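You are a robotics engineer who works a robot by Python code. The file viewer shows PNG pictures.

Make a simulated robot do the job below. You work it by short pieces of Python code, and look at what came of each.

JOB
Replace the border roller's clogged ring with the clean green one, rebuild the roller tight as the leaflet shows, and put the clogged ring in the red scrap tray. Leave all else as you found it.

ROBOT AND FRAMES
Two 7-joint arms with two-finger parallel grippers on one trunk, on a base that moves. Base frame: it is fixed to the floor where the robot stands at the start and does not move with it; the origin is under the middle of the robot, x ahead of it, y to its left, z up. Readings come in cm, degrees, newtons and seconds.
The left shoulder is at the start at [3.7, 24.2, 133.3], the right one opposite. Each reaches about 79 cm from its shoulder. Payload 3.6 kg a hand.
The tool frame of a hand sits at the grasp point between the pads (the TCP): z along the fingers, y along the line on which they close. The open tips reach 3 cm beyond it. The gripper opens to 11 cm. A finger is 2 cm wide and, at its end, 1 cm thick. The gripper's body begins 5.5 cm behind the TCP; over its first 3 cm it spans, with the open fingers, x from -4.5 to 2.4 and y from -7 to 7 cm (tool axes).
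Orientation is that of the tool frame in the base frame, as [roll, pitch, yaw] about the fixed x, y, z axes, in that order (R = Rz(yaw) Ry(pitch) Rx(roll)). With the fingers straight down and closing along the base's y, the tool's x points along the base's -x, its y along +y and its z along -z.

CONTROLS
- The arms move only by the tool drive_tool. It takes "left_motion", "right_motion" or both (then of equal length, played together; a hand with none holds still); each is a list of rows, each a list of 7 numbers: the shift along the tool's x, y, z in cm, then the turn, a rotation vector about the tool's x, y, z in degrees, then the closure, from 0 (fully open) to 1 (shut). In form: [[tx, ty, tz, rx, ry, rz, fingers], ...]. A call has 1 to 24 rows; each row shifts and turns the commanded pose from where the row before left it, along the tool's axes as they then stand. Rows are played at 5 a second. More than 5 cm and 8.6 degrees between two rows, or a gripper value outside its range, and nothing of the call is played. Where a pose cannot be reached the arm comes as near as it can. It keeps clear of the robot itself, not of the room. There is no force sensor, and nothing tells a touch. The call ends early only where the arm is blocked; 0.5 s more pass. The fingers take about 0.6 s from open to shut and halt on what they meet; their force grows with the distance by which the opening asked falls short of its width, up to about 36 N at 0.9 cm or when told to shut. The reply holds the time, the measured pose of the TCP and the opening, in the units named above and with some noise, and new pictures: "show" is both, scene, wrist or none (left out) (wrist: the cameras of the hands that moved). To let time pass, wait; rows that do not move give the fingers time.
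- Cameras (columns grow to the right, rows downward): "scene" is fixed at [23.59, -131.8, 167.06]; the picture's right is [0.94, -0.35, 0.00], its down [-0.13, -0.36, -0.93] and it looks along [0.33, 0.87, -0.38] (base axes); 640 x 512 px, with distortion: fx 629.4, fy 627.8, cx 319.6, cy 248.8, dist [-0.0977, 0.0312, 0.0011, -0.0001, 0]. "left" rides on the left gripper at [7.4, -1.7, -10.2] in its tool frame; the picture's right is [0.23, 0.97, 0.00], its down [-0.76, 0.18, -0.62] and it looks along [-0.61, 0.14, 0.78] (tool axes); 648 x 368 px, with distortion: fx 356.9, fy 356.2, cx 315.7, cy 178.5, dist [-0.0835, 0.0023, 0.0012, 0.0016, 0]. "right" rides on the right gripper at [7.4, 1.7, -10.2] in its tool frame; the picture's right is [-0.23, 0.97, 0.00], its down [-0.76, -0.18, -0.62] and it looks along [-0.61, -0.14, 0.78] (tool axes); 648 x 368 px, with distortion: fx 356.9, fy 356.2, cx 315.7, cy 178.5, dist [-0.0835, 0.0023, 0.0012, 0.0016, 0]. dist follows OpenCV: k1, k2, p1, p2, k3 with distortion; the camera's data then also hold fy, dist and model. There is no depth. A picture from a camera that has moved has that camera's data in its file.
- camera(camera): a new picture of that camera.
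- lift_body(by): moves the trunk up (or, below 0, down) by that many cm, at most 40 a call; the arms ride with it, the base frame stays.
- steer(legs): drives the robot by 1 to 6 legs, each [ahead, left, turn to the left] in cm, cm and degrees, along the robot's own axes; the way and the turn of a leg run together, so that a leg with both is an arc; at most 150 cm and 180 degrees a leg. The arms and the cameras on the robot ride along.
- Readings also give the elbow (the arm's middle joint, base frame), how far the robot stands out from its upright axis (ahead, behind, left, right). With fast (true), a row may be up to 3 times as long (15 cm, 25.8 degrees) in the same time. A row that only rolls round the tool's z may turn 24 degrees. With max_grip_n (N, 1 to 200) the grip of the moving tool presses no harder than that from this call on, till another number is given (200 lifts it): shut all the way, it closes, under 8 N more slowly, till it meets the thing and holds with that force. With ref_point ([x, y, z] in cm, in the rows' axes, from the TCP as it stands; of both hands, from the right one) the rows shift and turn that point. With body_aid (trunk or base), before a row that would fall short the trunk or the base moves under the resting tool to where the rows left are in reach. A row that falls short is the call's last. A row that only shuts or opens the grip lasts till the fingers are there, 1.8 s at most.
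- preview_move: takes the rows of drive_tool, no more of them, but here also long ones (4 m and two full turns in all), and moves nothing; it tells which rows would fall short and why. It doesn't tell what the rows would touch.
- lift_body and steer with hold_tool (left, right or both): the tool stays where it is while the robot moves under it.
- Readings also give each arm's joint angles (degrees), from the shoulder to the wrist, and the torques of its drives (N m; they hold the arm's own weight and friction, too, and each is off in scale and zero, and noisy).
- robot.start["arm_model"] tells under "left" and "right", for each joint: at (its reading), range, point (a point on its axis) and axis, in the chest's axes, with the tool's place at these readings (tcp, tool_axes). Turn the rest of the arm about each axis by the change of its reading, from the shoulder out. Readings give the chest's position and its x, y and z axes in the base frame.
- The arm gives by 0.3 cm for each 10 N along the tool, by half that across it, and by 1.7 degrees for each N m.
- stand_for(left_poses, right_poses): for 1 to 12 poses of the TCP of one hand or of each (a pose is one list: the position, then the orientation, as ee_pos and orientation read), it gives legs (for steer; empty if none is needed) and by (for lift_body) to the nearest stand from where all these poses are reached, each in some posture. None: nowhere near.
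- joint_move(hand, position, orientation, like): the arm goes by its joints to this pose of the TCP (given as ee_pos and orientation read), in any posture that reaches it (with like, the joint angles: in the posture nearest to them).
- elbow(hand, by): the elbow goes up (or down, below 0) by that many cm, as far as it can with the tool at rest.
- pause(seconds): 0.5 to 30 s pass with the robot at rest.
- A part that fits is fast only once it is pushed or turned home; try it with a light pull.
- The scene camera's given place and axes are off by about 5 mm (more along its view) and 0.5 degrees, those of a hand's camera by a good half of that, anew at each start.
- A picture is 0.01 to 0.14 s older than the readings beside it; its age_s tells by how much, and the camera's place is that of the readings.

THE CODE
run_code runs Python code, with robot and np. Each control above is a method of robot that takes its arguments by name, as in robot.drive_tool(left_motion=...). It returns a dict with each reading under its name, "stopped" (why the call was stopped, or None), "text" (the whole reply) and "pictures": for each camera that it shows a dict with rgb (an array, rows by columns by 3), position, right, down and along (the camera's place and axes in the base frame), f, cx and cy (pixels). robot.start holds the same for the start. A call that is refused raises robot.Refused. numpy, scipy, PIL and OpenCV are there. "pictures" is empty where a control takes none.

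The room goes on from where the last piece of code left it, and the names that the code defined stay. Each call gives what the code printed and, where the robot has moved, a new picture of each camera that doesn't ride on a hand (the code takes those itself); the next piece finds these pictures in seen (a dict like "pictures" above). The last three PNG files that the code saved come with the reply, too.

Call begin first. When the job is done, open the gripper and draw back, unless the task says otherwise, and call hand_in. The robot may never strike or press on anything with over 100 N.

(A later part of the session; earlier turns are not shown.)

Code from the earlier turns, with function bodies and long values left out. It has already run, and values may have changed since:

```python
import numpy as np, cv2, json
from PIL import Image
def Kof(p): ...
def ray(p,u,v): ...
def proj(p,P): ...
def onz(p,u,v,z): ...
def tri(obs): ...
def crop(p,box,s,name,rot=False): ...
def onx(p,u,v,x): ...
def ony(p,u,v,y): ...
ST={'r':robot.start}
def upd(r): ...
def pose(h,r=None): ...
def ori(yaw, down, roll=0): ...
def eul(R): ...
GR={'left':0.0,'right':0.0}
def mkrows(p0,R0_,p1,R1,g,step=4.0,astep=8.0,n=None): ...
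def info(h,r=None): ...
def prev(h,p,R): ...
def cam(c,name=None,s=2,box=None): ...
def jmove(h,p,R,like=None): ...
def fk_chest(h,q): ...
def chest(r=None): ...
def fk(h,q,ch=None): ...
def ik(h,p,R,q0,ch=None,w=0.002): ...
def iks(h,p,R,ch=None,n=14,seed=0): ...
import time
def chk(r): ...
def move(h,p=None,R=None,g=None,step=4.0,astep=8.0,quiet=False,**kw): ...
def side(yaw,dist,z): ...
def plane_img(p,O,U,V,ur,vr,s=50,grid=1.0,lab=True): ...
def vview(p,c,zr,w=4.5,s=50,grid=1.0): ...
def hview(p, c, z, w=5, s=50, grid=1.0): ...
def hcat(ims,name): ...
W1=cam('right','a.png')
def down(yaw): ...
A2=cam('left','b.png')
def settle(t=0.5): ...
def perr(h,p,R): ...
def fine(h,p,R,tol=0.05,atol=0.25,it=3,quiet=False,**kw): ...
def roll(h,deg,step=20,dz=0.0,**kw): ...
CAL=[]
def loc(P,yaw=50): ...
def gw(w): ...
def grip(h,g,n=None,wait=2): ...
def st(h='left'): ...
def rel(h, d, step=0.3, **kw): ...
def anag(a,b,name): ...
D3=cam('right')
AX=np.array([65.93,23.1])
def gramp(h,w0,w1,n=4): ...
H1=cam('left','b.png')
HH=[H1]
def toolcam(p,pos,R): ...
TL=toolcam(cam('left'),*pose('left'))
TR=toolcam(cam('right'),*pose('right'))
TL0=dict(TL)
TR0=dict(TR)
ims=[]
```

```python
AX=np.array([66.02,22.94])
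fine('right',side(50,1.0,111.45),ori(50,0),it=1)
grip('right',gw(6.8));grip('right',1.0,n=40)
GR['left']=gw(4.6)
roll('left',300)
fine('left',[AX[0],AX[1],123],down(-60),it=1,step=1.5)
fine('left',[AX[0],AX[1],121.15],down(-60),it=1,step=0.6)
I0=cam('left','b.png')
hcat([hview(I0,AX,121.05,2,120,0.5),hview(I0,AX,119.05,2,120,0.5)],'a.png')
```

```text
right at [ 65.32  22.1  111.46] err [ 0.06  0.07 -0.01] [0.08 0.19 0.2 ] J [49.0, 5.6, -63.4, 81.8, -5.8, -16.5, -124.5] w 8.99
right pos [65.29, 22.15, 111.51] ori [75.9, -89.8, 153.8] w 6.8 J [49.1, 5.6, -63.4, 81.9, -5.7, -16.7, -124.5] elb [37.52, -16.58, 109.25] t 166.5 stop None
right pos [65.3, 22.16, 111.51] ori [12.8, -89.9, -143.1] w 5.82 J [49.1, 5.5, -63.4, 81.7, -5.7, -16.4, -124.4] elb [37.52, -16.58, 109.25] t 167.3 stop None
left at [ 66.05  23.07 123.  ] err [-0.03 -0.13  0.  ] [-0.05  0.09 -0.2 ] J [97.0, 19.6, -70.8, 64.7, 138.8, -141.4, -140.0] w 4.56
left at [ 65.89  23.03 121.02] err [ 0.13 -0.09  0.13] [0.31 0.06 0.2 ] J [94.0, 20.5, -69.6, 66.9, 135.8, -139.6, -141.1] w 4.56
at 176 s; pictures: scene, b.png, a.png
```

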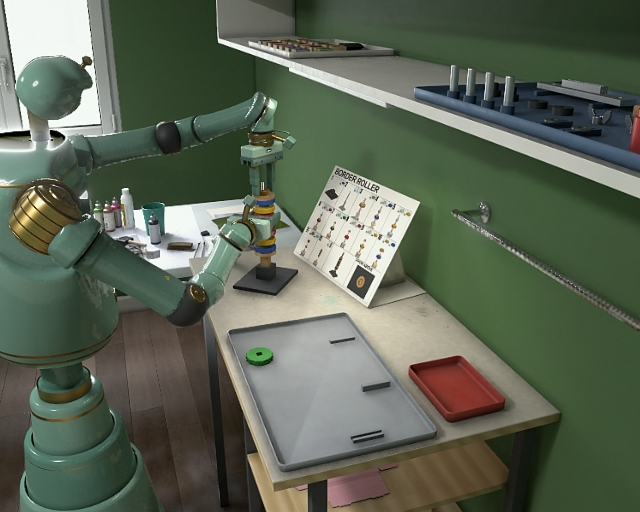

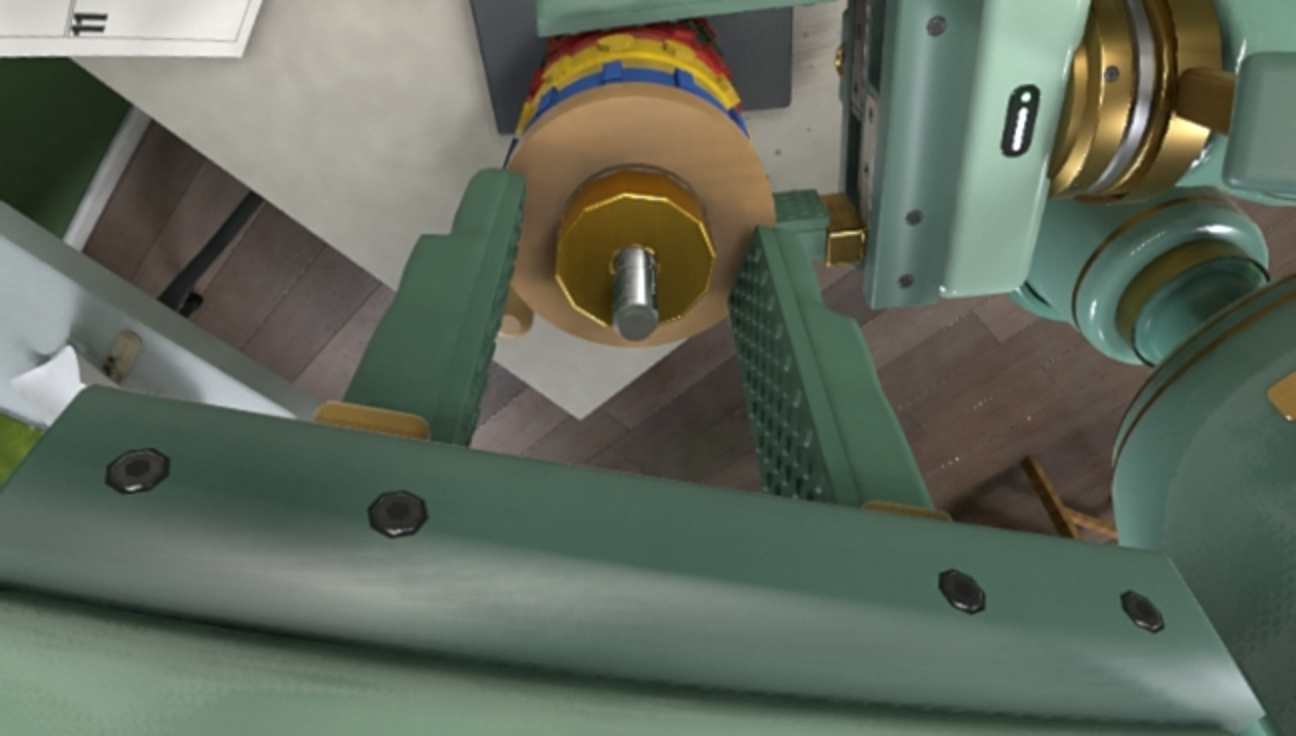

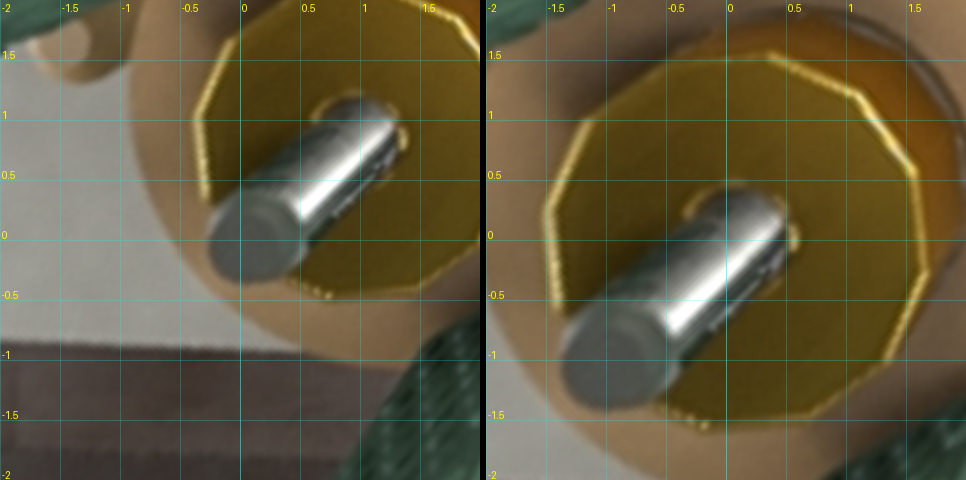

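```python
rel('left',[0.05,-0.05,0.15]);roll('left',-5,step=5)
grip('left',gw(3.8));grip('left',1.0,n=40)
ims=[cam('left')]
for i in range(6):
    roll('left',-5,step=2.5);st()
    if i in (2,5): ims.append(cam('left'))
st('right')
hcat([Image.fromarray(c['rgb']).crop((240,0,400,200)).resize((440,550),Image.BICUBIC) for c in ims],'a.png')
```

```text
left pos [65.95, 22.86, 121.23] ori [179.8, -0.1, -55.0] w 3.77 J [95.0, 20.4, -70.9, 66.2, 136.1, -138.6, -137.0] elb [44.63, 40.58, 131.66] t 178.3 stop None
left pos [66.02, 23.0, 121.31] ori [179.7, -0.1, -55.0] w 2.93 J [95.0, 20.3, -70.9, 66.1, 136.2, -138.6, -137.0] elb [44.68, 40.61, 131.55] t 179.1 stop None
[66.0, 22.98, 121.31] [179.8, -0.2, -51.0] 2.93 J7 -133.6 T [19.04, 0.64, 6.16, -0.56, -0.15, 0.31, 0.35]
[65.97, 22.98, 121.31] [179.9, -0.1, -45.6] 2.93 J7 -129.0 T [17.62, 0.37, 5.44, -0.69, -0.08, 0.33, 0.32]
[65.79, 22.95, 121.34] [179.9, 0.1, -40.4] 2.93 J7 -124.6 T [17.45, 0.31, 5.25, -1.18, -0.01, 0.14, 0.28]
[65.79, 22.95, 121.34] [179.8, 0.0, -35.5] 2.93 J7 -120.4 T [17.94, 0.31, 5.59, -1.09, -0.08, 0.28, 0.28]
[65.83, 22.92, 121.35] [179.9, 0.2, -30.4] 2.93 J7 -116.0 T [17.53, -0.67, 5.97, -0.93, 0.01, 0.35, 0.15]
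[66.16, 22.85, 121.32] [179.8, 0.3, -25.4] 2.93 J7 -111.9 T [17.61, -0.42, 5.67, -1.35, -0.32, 0.3, 0.26]
[65.31, 22.12, 111.55] [-7.8, -89.9, -122.3] 5.81 J7 -123.6 T [12.2, -4.48, 3.4, 4.45, -0.03, 0.26, 0.02]
at 184 s; pictures: scene, a.png
```

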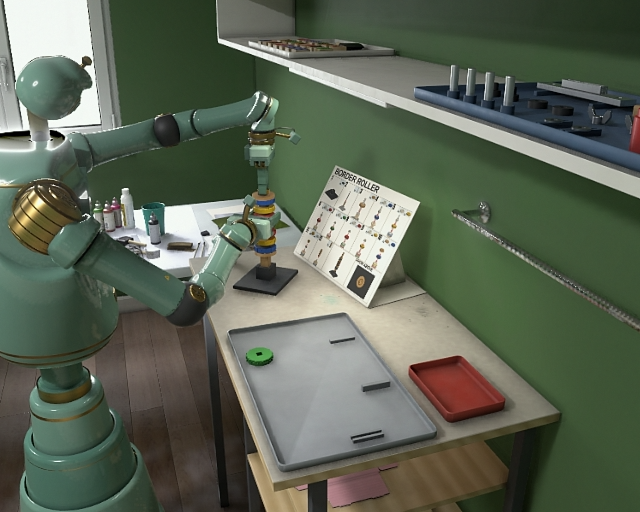

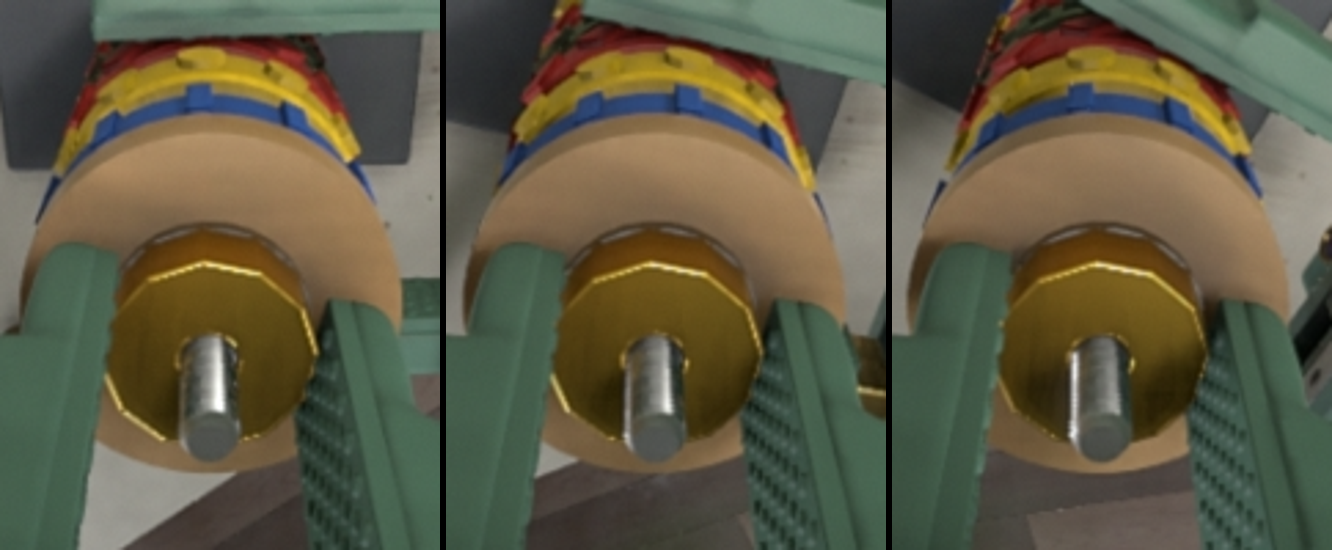

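```python
for i in range(4):
    roll('left',-70,step=10,dz=-0.03);st()
TURN=310
gramp('left',3.2,4.6,3)
gramp('right',5.8,7,4);gramp('right',8,9,2)
move('right',side(50,9,111.5),ori(50,0),step=2)
fine('right',side(50,9,116),ori(50,-22),it=1)
J1=cam('right')
hcat([vview(c,AX,(116,123),2.5,100) for c in (D3,J1)],'a.png')
```

```text
[66.16, 22.87, 121.33] [-179.9, 0.3, 45.2] 2.92 J7 -50.7 T [16.97, -0.06, 5.58, -2.1, -0.29, 0.42, 0.12]
[66.09, 23.04, 121.31] [-179.8, 0.1, 114.8] 2.89 J7 10.0 T [16.83, 0.28, 4.94, -3.57, -0.21, 0.23, 0.11]
[66.1, 23.0, 121.33] [179.9, -0.3, -175.2] 2.89 J7 78.0 T [16.43, 0.07, 5.29, -4.3, -0.08, 0.51, 0.1]
[66.04, 22.84, 121.22] [179.8, 0.0, -105.0] 2.89 J7 146.7 T [16.75, 0.36, 4.97, -4.15, -0.2, 0.31, 0.1]
[65.98, 22.78, 121.13] [179.9, -0.1, -105.4] 4.57 J7 146.4 T [18.65, 0.29, 5.97, -4.08, 0.09, 0.07, 0.03]
[65.43, 22.28, 111.39] [-119.5, -89.9, -10.8] 6.98 J7 -123.7 T [13.68, -4.67, 4.73, 4.95, -0.14, 0.4, 0.09]
[65.42, 22.24, 111.38] [-125.5, -89.9, -4.7] 9.02 J7 -123.6 T [13.52, -4.08, 4.86, 5.18, -0.13, 0.44, 0.06]
right pos [60.2, 15.95, 111.65] ori [-138.4, -89.8, 8.4] w 9.02 J [43.4, 19.3, -63.7, 102.6, -3.9, -23.9, -121.1] elb [34.3, -24.11, 107.76] t 195.9 stop None
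right at [ 60.13  15.98 116.01] err [ 0.1   0.07 -0.01] [-0.12 -0.14 -0.14] J [26.9, 5.1, -42.7, 95.4, -30.2, 6.2, -131.0] w 9.02
view dir 53.3 U [ 0.8 -0.6  0. ] cam [ 52.26   4.45 118.33]
view dir 54.8 U [ 0.82 -0.58  0.  ] cam [ 53.72   5.53 118.91]
at 198 s; pictures: scene, a.png
```

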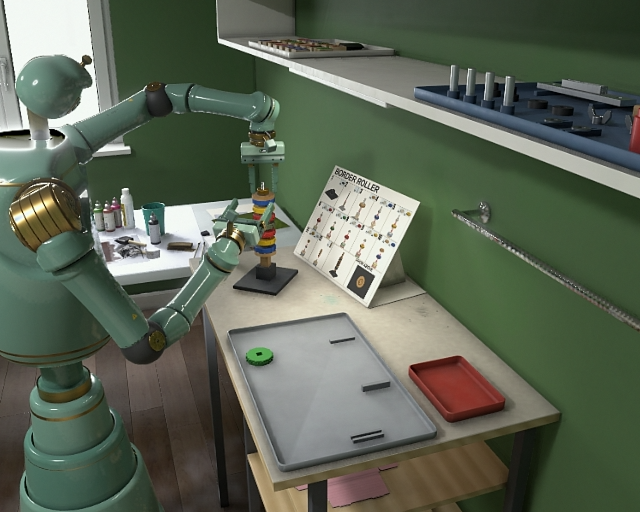

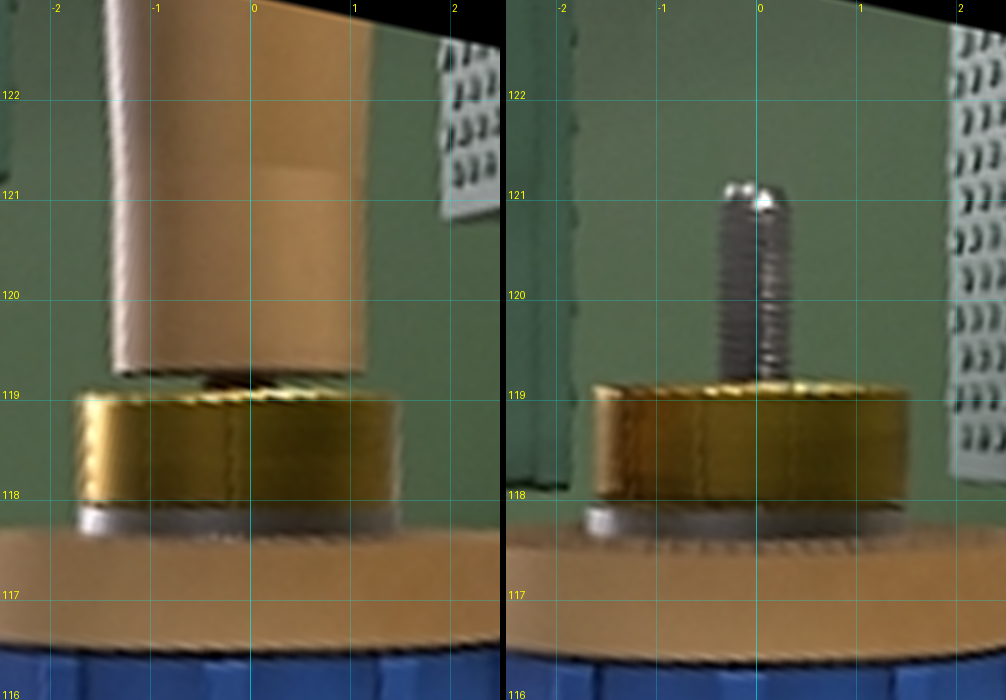

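```python
PITCH=0.125
def stroke(sign,deg=330,force=15,wopen=4.6,step=22,verbose=True):
    # sign=+1 unscrew (hand rises), -1 screw down. Starts and ends with fingers open at the end of the working turn
    global TURN
    n=int(np.ceil(deg/step));go=gw(wopen)
    r=upd(robot.drive_tool(left_motion=[[0,0,0,0,0,sign*deg/n,go]]*n));chk(r)
    if r['stopped']: raise RuntimeError(r['stopped'])
    p0=pose('left')[0]
    r=upd(robot.drive_tool(left_motion=[[0,0,0,0,0,0,1.0]],max_grip_n=force));chk(r);w=r['left_gripper_width']
    if not 2.7<w<3.4: raise RuntimeError('width %s'%w)
    r=upd(robot.drive_tool(left_motion=[[0,0,-sign*PITCH*deg/360/n,0,0,-sign*deg/n,1.0]]*n));chk(r)
    if r['stopped']: raise RuntimeError(r['stopped'])
    TURN+=sign*deg
    if verbose: print(TURN,p0,r['left_ee_pos'],r['left_orientation'],w,r['left_gripper_width'],'J7',r['left_joint angles'][6],'T',r['left_joint torques'][0],r['left_joint torques'][6],r['clock'])
    r=upd(robot.drive_tool(left_motion=[[0,0,0,0,0,0,go]]));GR['left']=go
t=time.time()
ims=[J1]
for i in range(8):
    stroke(+1)
    if i in (1,7): ims.append(cam('right'))
print(time.time()-t)
hcat([vview(c,AX,(116,123),2.2,100) for c in ims],'a.png')
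```

```text
640 [ 66.22  22.93 121.14] [66.1, 23.0, 121.25] [179.7, -0.3, -105.4] 3.09 3.06 J7 146.3 T 20.63 0.08 208.0
970 [ 66.1   22.89 121.29] [66.12, 22.82, 121.42] [179.7, -0.2, -104.9] 3.17 3.16 J7 147.2 T 18.6 0.1 216.8
1300 [ 66.23  22.91 121.35] [66.02, 22.94, 121.66] [179.8, -0.1, -105.0] 2.96 2.94 J7 147.0 T 19.51 0.07 225.8
1630 [ 66.12  23.09 121.66] [66.09, 23.06, 121.79] [179.9, -0.4, -105.2] 3.08 2.94 J7 146.6 T 19.01 0.08 235.0
1960 [ 66.11  22.82 121.85] [66.2, 22.92, 121.94] [179.9, -0.5, -105.0] 3.14 3.14 J7 146.4 T 18.73 0.07 244.5
2290 [ 66.11  22.97 121.85] [65.97, 23.04, 121.99] [179.8, -0.3, -104.9] 3.09 3.11 J7 146.8 T 18.94 0.04 253.4
2620 [ 66.08  22.89 121.97] [66.19, 22.91, 122.08] [179.8, -0.3, -105.0] 2.89 2.89 J7 145.8 T 18.91 -0.03 262.4
2950 [ 66.1   22.91 122.11] [66.26, 22.84, 122.26] [179.8, -0.2, -104.8] 3.04 3.04 J7 146.2 T 18.87 0.09 271.7
242.16116094589233
view dir 54.8 U [ 0.82 -0.58  0.  ] cam [ 53.72   5.53 118.91]
view dir 54.7 U [ 0.82 -0.58  0.  ] cam [ 53.71   5.53 118.91]
view dir 54.9 U [ 0.82 -0.58  0.  ] cam [ 53.74   5.49 118.94]
at 272 s; pictures: scene, a.png
```

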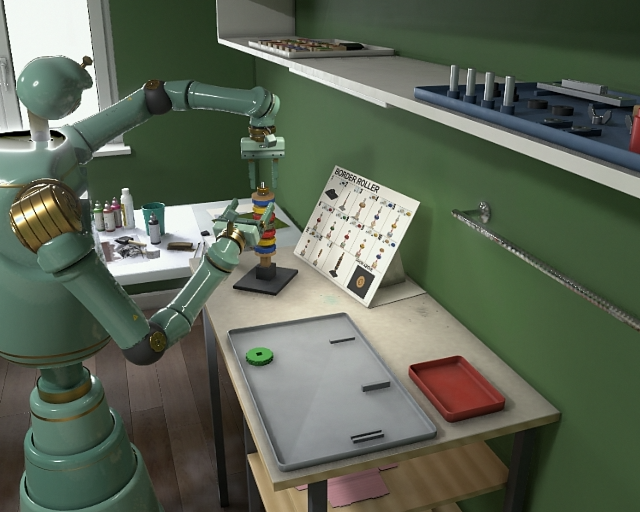

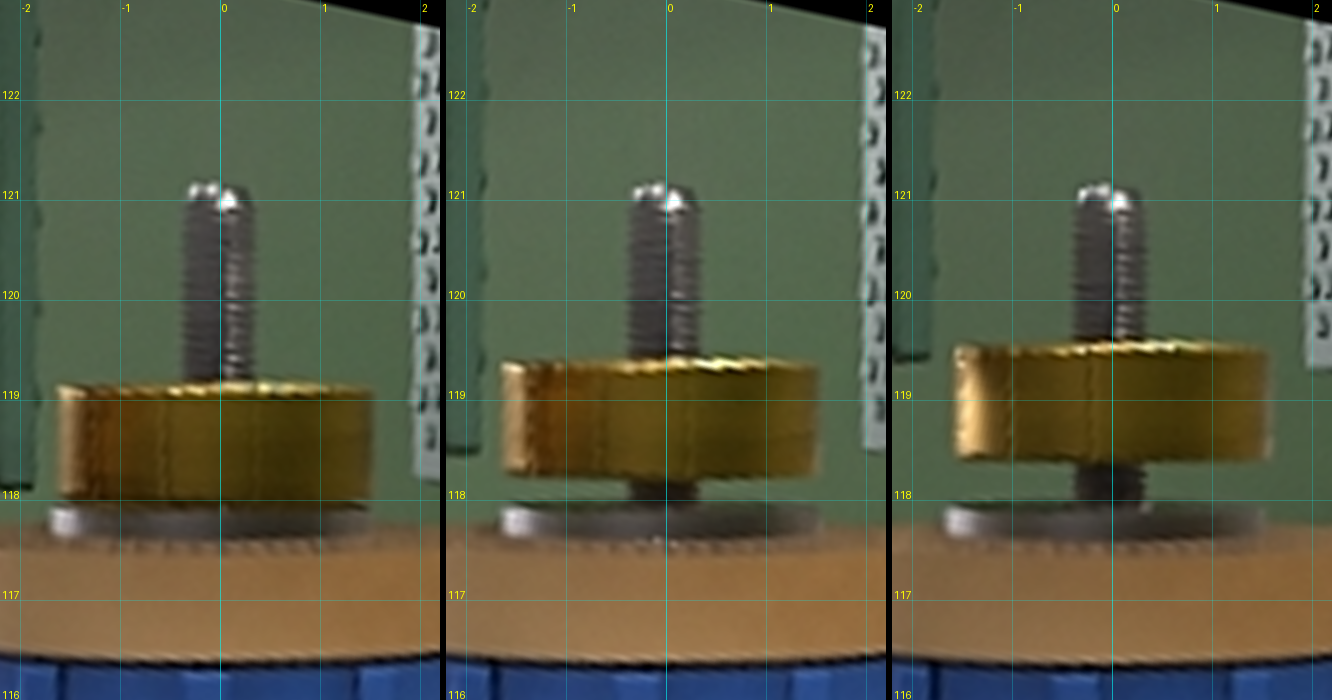

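```python
ims=[cam('right')]
settle(2);ims.append(cam('right'))
rel('left',[0,0,-0.8]);st()
go=gw(4.6)
r=upd(robot.drive_tool(left_motion=[[0,0,0,0,0,22,go]]*15));st();ims.append(cam('right'))
r=upd(robot.drive_tool(left_motion=[[0,0,0,0,0,0,1.0]],max_grip_n=15));GR['left']=1.0;st()
la=[cam('left')]
for k in range(3):
    r=upd(robot.drive_tool(left_motion=[[0,0,-0.115/15,0,0,-22,1.0]]*5));st();la.append(cam('left'))
ims.append(cam('right'))
r=upd(robot.drive_tool(left_motion=[[0,0,0,0,0,0,go]]));GR['left']=go;st();ims.append(cam('right'));la.append(cam('left'))
TURN+=330
hcat([vview(c,AX,(117,122),1.9,70,0.5) for c in ims],'a.png')
hcat([Image.fromarray(c['rgb']).crop((260,60,380,200)).resize((264,308),Image.BICUBIC) for c in la],'b.png')
```

```text
[66.16, 22.92, 121.48] [179.8, -0.3, -105.3] 4.55 J7 145.6 T [18.28, 0.5, 5.67, -3.87, 0.0, 0.11, 0.08]
[66.13, 23.01, 121.58] [179.8, -0.1, -75.5] 4.55 J7 -150.8 T [18.81, -0.44, 6.1, 0.04, 0.16, -0.02, 0.04]
[66.08, 22.82, 121.61] [179.7, 0.0, -75.1] 3.12 J7 -150.4 T [18.06, 0.37, 5.84, 0.18, 0.09, 0.05, 0.05]
[66.1, 22.83, 121.62] [-180.0, 0.3, 34.8] 3.12 J7 -58.2 T [17.89, -0.68, 6.52, -1.99, 0.16, 0.04, 0.01]
[66.1, 22.84, 121.63] [-179.9, -0.1, 144.8] 3.12 J7 38.4 T [18.72, 0.43, 5.98, -4.27, 0.13, -0.07, 0.1]
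[66.06, 22.88, 121.71] [179.8, -0.3, -105.3] 3.12 J7 145.8 T [18.68, 0.03, 5.9, -4.33, 0.08, -0.02, 0.05]
[65.89, 22.95, 121.64] [179.7, -0.3, -105.3] 4.65 J7 145.8 T [18.64, -0.15, 5.82, -3.93, 0.07, 0.08, 0.03]
view dir 54.9 U [ 0.82 -0.58  0.  ] cam [ 53.74   5.49 118.94]
view dir 54.9 U [ 0.82 -0.58  0.  ] cam [ 53.73   5.48 118.95]
view dir 54.9 U [ 0.82 -0.57  0.  ] cam [ 53.75   5.48 118.94]
view dir 54.9 U [ 0.82 -0.58  0.  ] cam [ 53.73   5.48 118.95]
view dir 54.9 U [ 0.82 -0.58  0.  ] cam [ 53.73   5.48 118.95]
at 286 s; pictures: scene, a.png, b.png
```

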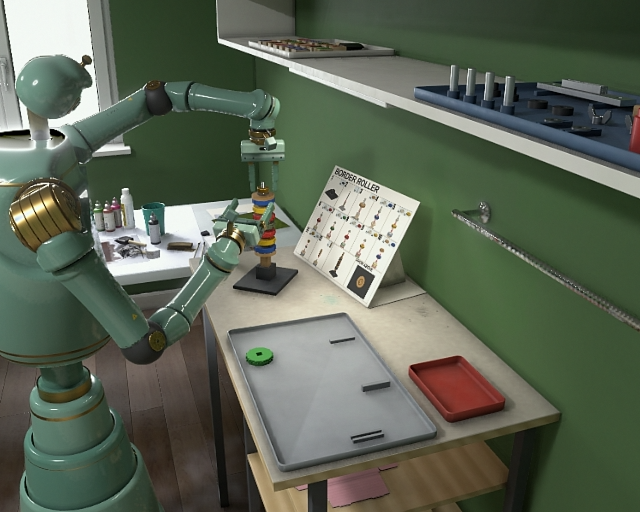

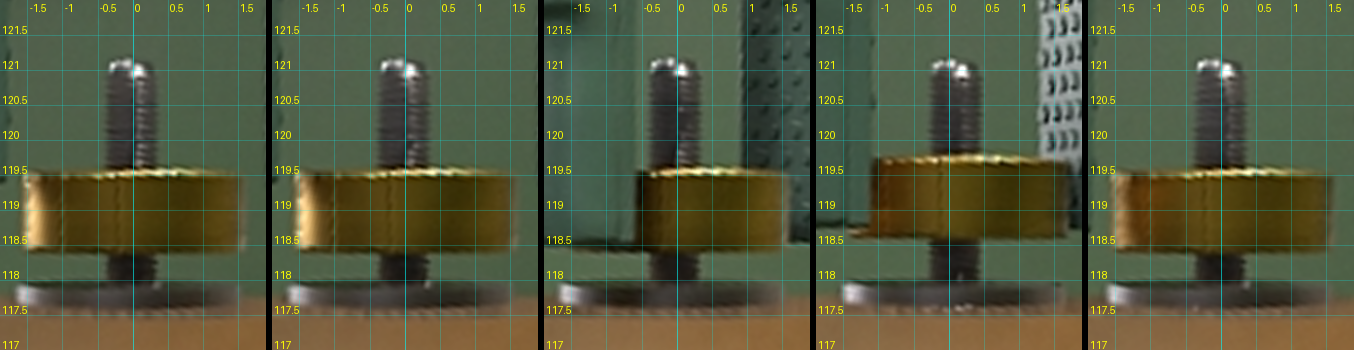

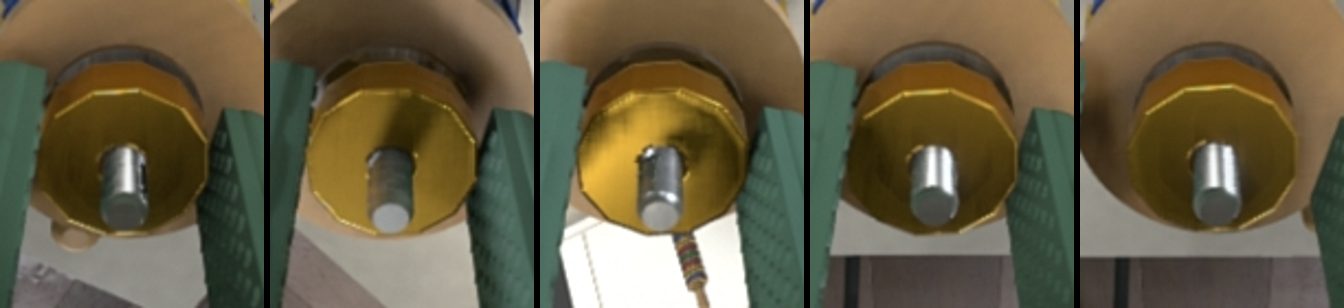

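```python
roll('left',118)   # to yaw ~137, flats to the pads
fine('left',[66.05,22.95,121.55],down(137),it=1)
grip('left',1.0,n=15)
ims=[cam('right')]
rel('left',[0,0,0.6],0.15);st();ims.append(cam('right'))
hcat([vview(c,AX,(116,123),2.2,100) for c in ims],'a.png')
NL=cam('left','b.png')
```

```text
left at [ 66.14  22.8  121.61] err [-0.09  0.15 -0.06] [0.57 0.02 0.2 ] J [104.4, 21.8, -88.7, 66.0, 139.5, -122.2, 44.1] w 4.65
left pos [66.1, 22.82, 121.61] ori [179.8, 0.5, 136.8] w 3.03 J [104.4, 22.1, -88.7, 66.8, 138.9, -121.8, 44.3] elb [43.63, 41.21, 135.96] t 290.5 stop None
[66.18, 22.96, 122.15] [179.8, 0.5, 136.8] 3.03 J7 44.3 T [19.36, -0.44, 6.79, -2.06, 0.11, -0.08, -0.01]
view dir 54.9 U [ 0.82 -0.58  0.  ] cam [ 53.74   5.48 118.95]
view dir 54.9 U [ 0.82 -0.58  0.  ] cam [ 53.74   5.48 118.95]
at 292 s; pictures: scene, a.png, b.png
```

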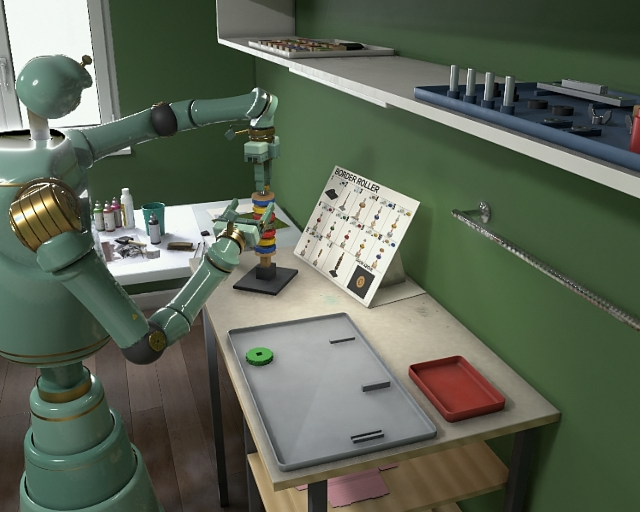

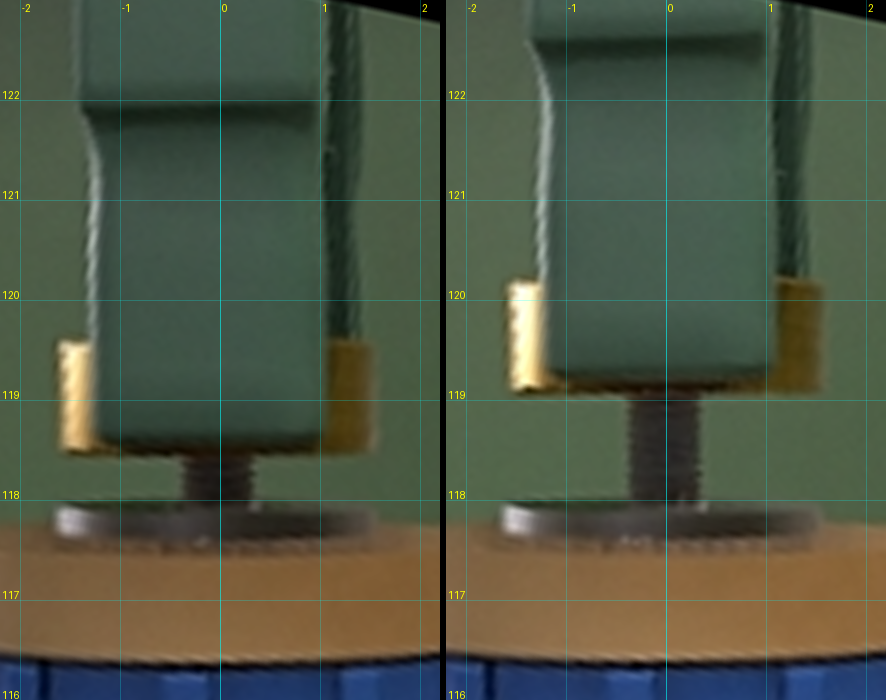

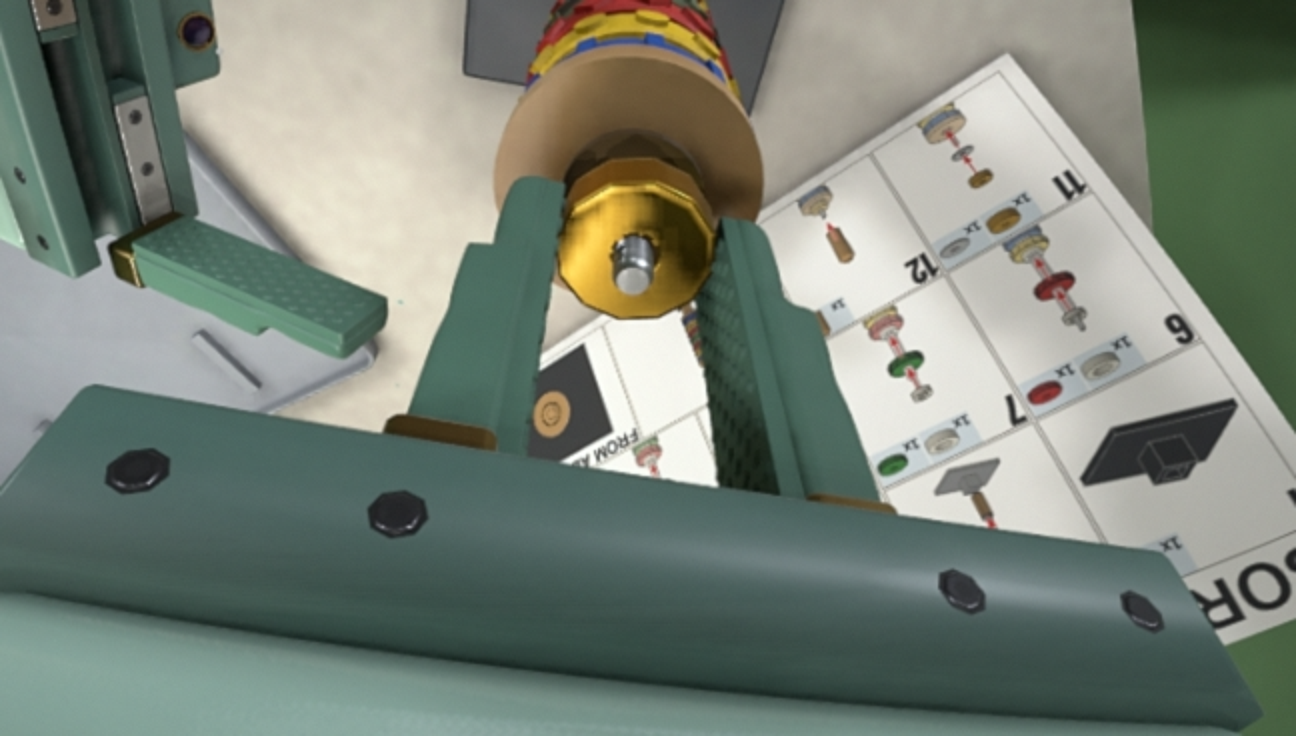

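```python
rel('left',[0,0,1.5],0.2);st();NL1=cam('left');NR1=cam('right')
rel('left',[0,0,1.2],0.2);st();NL2=cam('left');NR2=cam('right')
hcat([vview(c,AX,(116,123),2.2,100) for c in (NR1,NR2)],'a.png')
rel('left',[0,0,1.5],0.5)
move('left',[58,37,126],down(137),step=3)
move('left',[54,32.5,103],down(137),step=3)
NL3=cam('left','b.png')
```

```text
[65.97, 22.92, 123.73] [179.8, 0.5, 136.8] 3.03 J7 45.0 T [18.88, -0.55, 6.53, -2.18, 0.1, -0.02, 0.01]
[66.02, 22.88, 124.78] [179.8, 0.5, 136.8] 3.03 J7 45.2 T [18.94, -0.46, 6.42, -1.98, 0.07, 0.03, 0.08]
view dir 54.8 U [ 0.82 -0.58  0.  ] cam [ 53.73   5.49 118.95]
view dir 54.9 U [ 0.82 -0.58  0.  ] cam [ 53.74   5.48 118.94]
left pos [57.99, 37.25, 125.93] ori [-180.0, -0.2, 137.1] w 3.03 J [113.6, 49.4, -91.8, 90.5, 150.3, -129.9, 46.8] elb [35.37, 54.08, 137.95] t 297.7 stop None
left pos [53.86, 32.36, 103.1] ori [-180.0, -0.3, 137.1] w 3.03 J [82.8, 51.3, -90.6, 107.4, 111.9, -100.8, 45.2] elb [35.58, 54.8, 126.11] t 299.7 stop None
at 300 s; pictures: scene, a.png, b.png
```

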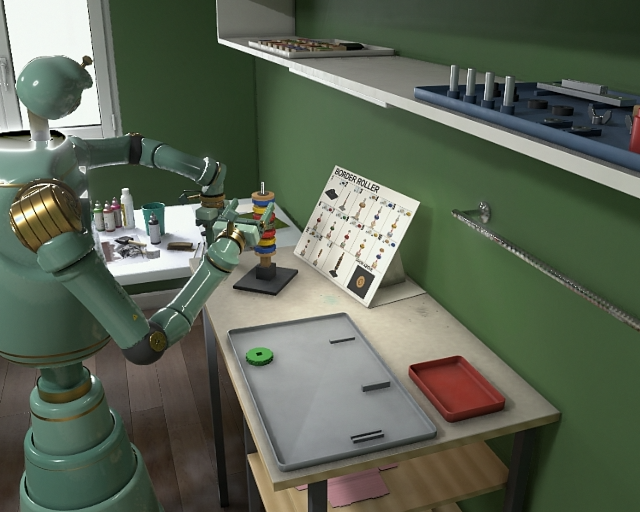

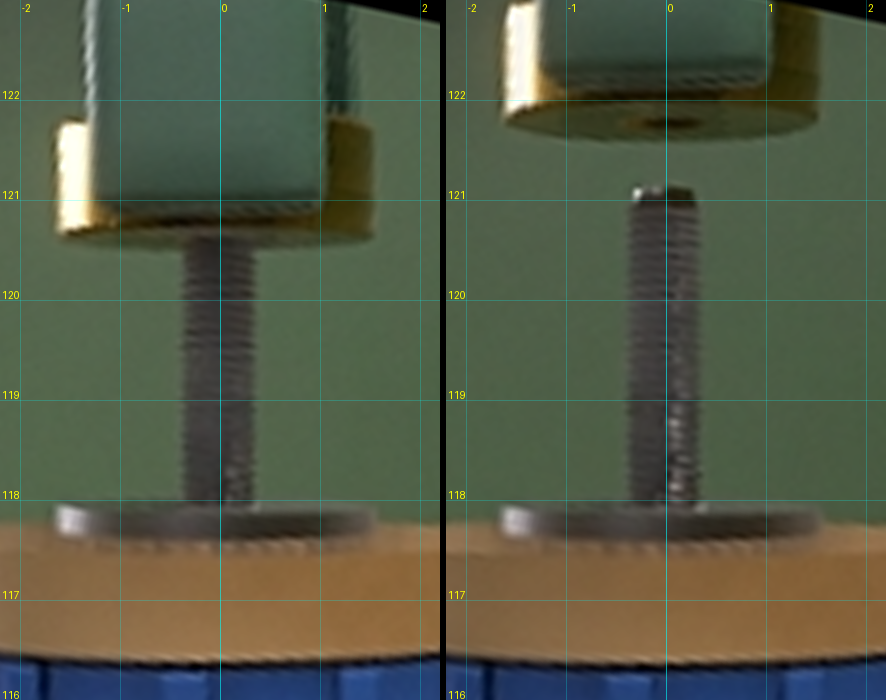

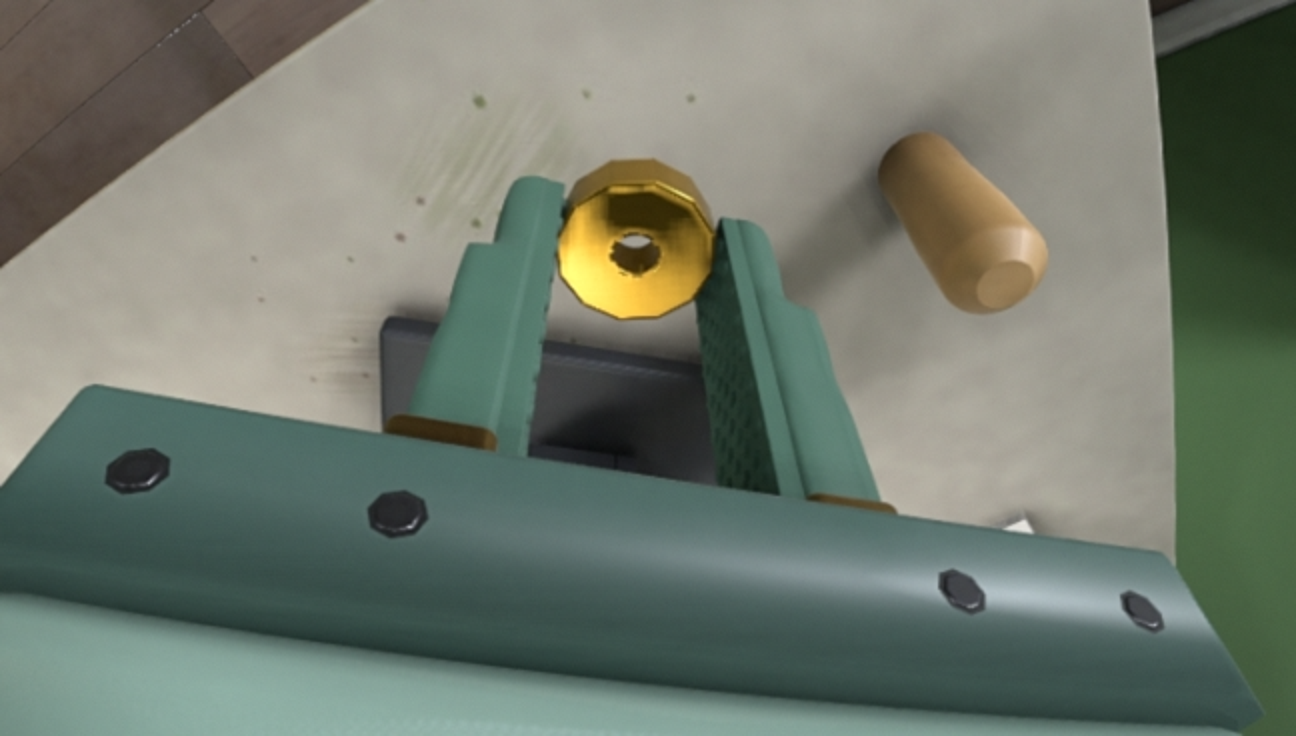

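```python
move('left',[53.8,31,95.7],down(137),step=1.5);st()
def touchdown(h,step=0.15,maxd=1.2,thr=1.8):
    settle();t0=np.mean([settle()[h+'_joint torques'][0] for _ in range(2)]);d=0
    while d<maxd:
        z0=pose(h)[0][2]
        rel(h,[0,0,-step],step);d+=step;t=ST['r'][h+'_joint torques'][0]
        print('  z',pose(h)[0][2].round(2),'dT',round(t-t0,2))
        if t<t0-thr: return True
    return False
touchdown('left')
rel('left',[0,0,0.1]);NPOSE=pose('left');st()
gramp('left',3.0,3.8,4);gramp('left',4.2,5.5,2)
NL4=cam('left','a.png')
rel('left',[0,0,9],2);st()
NL5=cam('left','b.png')
```

```text
left pos [54.02, 31.04, 95.65] ori [179.9, 0.1, 137.4] w 3.03 J [73.6, 46.9, -91.4, 101.9, 100.3, -92.2, 42.0] elb [36.31, 52.97, 121.69] t 301.4 stop None
[54.02, 31.04, 95.65] [179.9, 0.1, 137.4] 3.03 J7 42.0 T [14.61, 1.93, 7.41, 0.46, 0.09, 0.08, 0.03]
  z 95.54 dT -0.38
  z 95.38 dT -0.23
  z 95.25 dT -0.19
  z 95.14 dT -0.19
  z 95.13 dT -2.2
[53.97, 31.15, 95.13] [179.9, 0.2, 137.3] 3.03 J7 41.5 T [13.25, 2.09, 6.89, 0.06, -0.06, 0.0, 0.06]
[53.92, 31.12, 95.02] [179.9, 0.1, 137.3] 4.04 J7 41.4 T [14.17, 1.77, 7.14, 0.22, 0.1, 0.01, 0.04]
[53.83, 31.01, 94.91] [179.9, 0.1, 137.4] 5.57 J7 41.6 T [14.32, 1.2, 7.1, 0.22, 0.07, 0.03, 0.05]
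[54.1, 30.86, 103.92] [179.9, 0.1, 137.4] 5.57 J7 47.8 T [14.11, 0.25, 7.24, -0.79, 0.14, -0.01, 0.03]
at 310 s; pictures: scene, a.png, b.png
```

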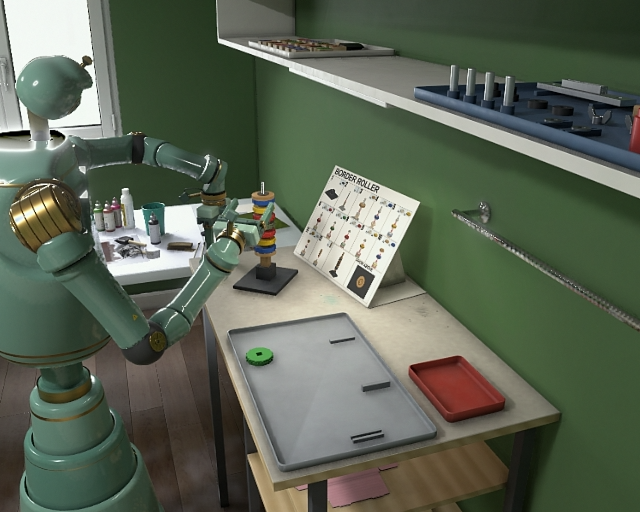

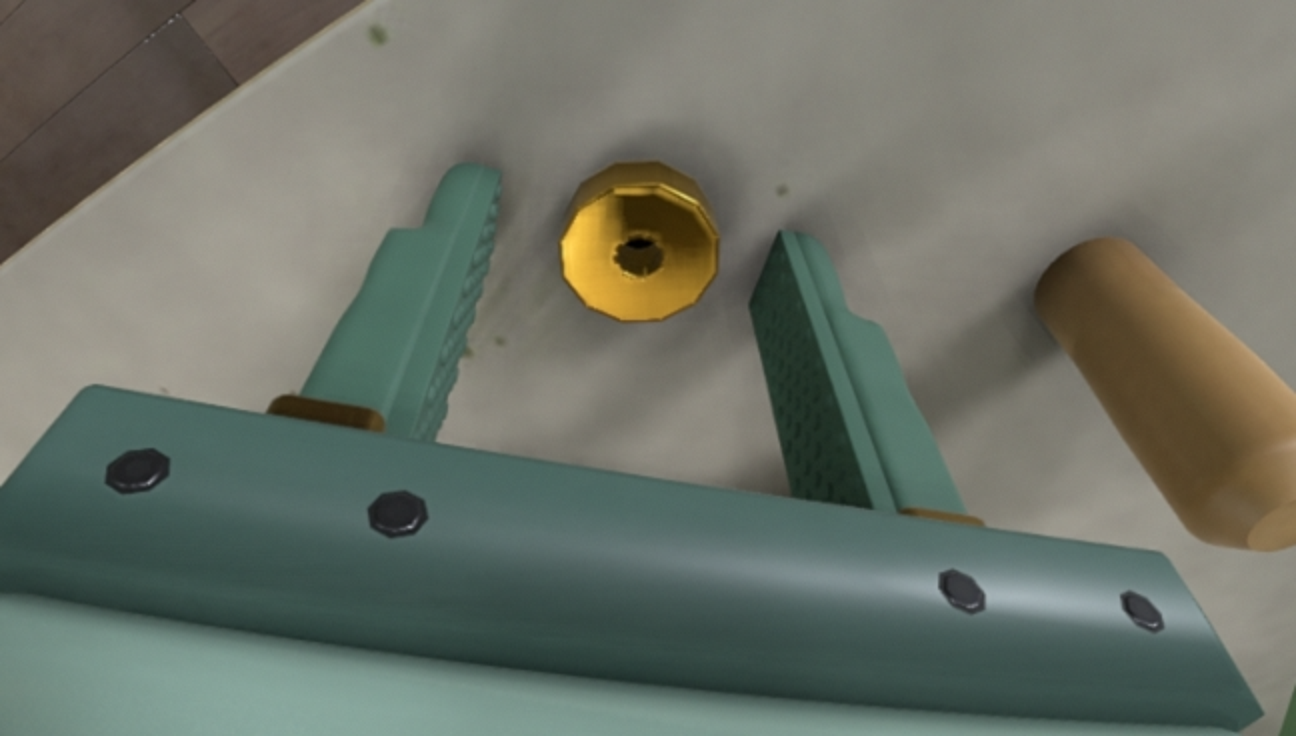

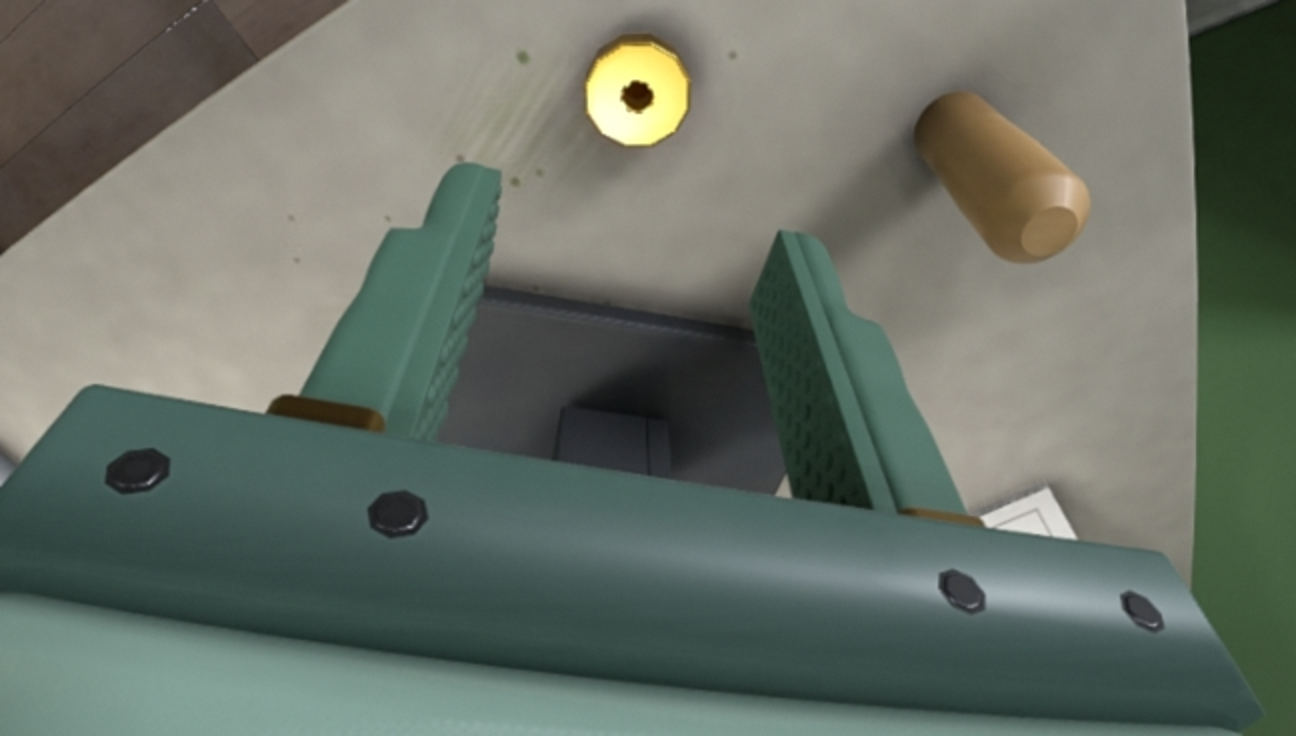

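```python
move('left',[57,35,126],down(137),step=4)
move('left',[66.05,22.93,126],down(137),step=3)
GR['left']=gw(4.4)
roll('left',-88)
fine('left',[66.05,22.93,122],down(225),it=1,step=1.5)
rel('left',[0,0,-1.0],0.3);st()
K1=cam('right');K2=cam('left','b.png')
vview(K1,AX,(116,122),3.5,150,0.5).save('a.png')
```

```text
left pos [57.15, 35.32, 126.07] ori [-180.0, 0.2, 136.7] w 5.57 J [114.2, 48.6, -91.5, 93.7, 150.8, -128.7, 49.7] elb [35.67, 53.59, 138.01] t 311.7 stop None
left pos [66.01, 22.63, 126.06] ori [179.9, -0.2, 136.9] w 5.57 J [110.3, 19.4, -90.9, 61.5, 146.7, -126.9, 45.1] elb [43.15, 40.15, 138.55] t 314.0 stop None
left at [ 66.03  22.9  122.03] err [ 0.02  0.03 -0.03] [ 0.14 -0.14  0.1 ] J [117.8, 19.4, -113.2, 65.8, 149.8, -105.0, 119.2] w 4.43
[65.97, 23.13, 120.96] [-179.9, -0.2, -135.1] 4.43 J7 118.9 T [18.2, 0.27, 6.21, -3.49, 0.01, 0.08, 0.05]
view dir 54.8 U [ 0.82 -0.58  0.  ] cam [ 53.73   5.49 118.95]
at 319 s; pictures: scene, b.png, a.png
```

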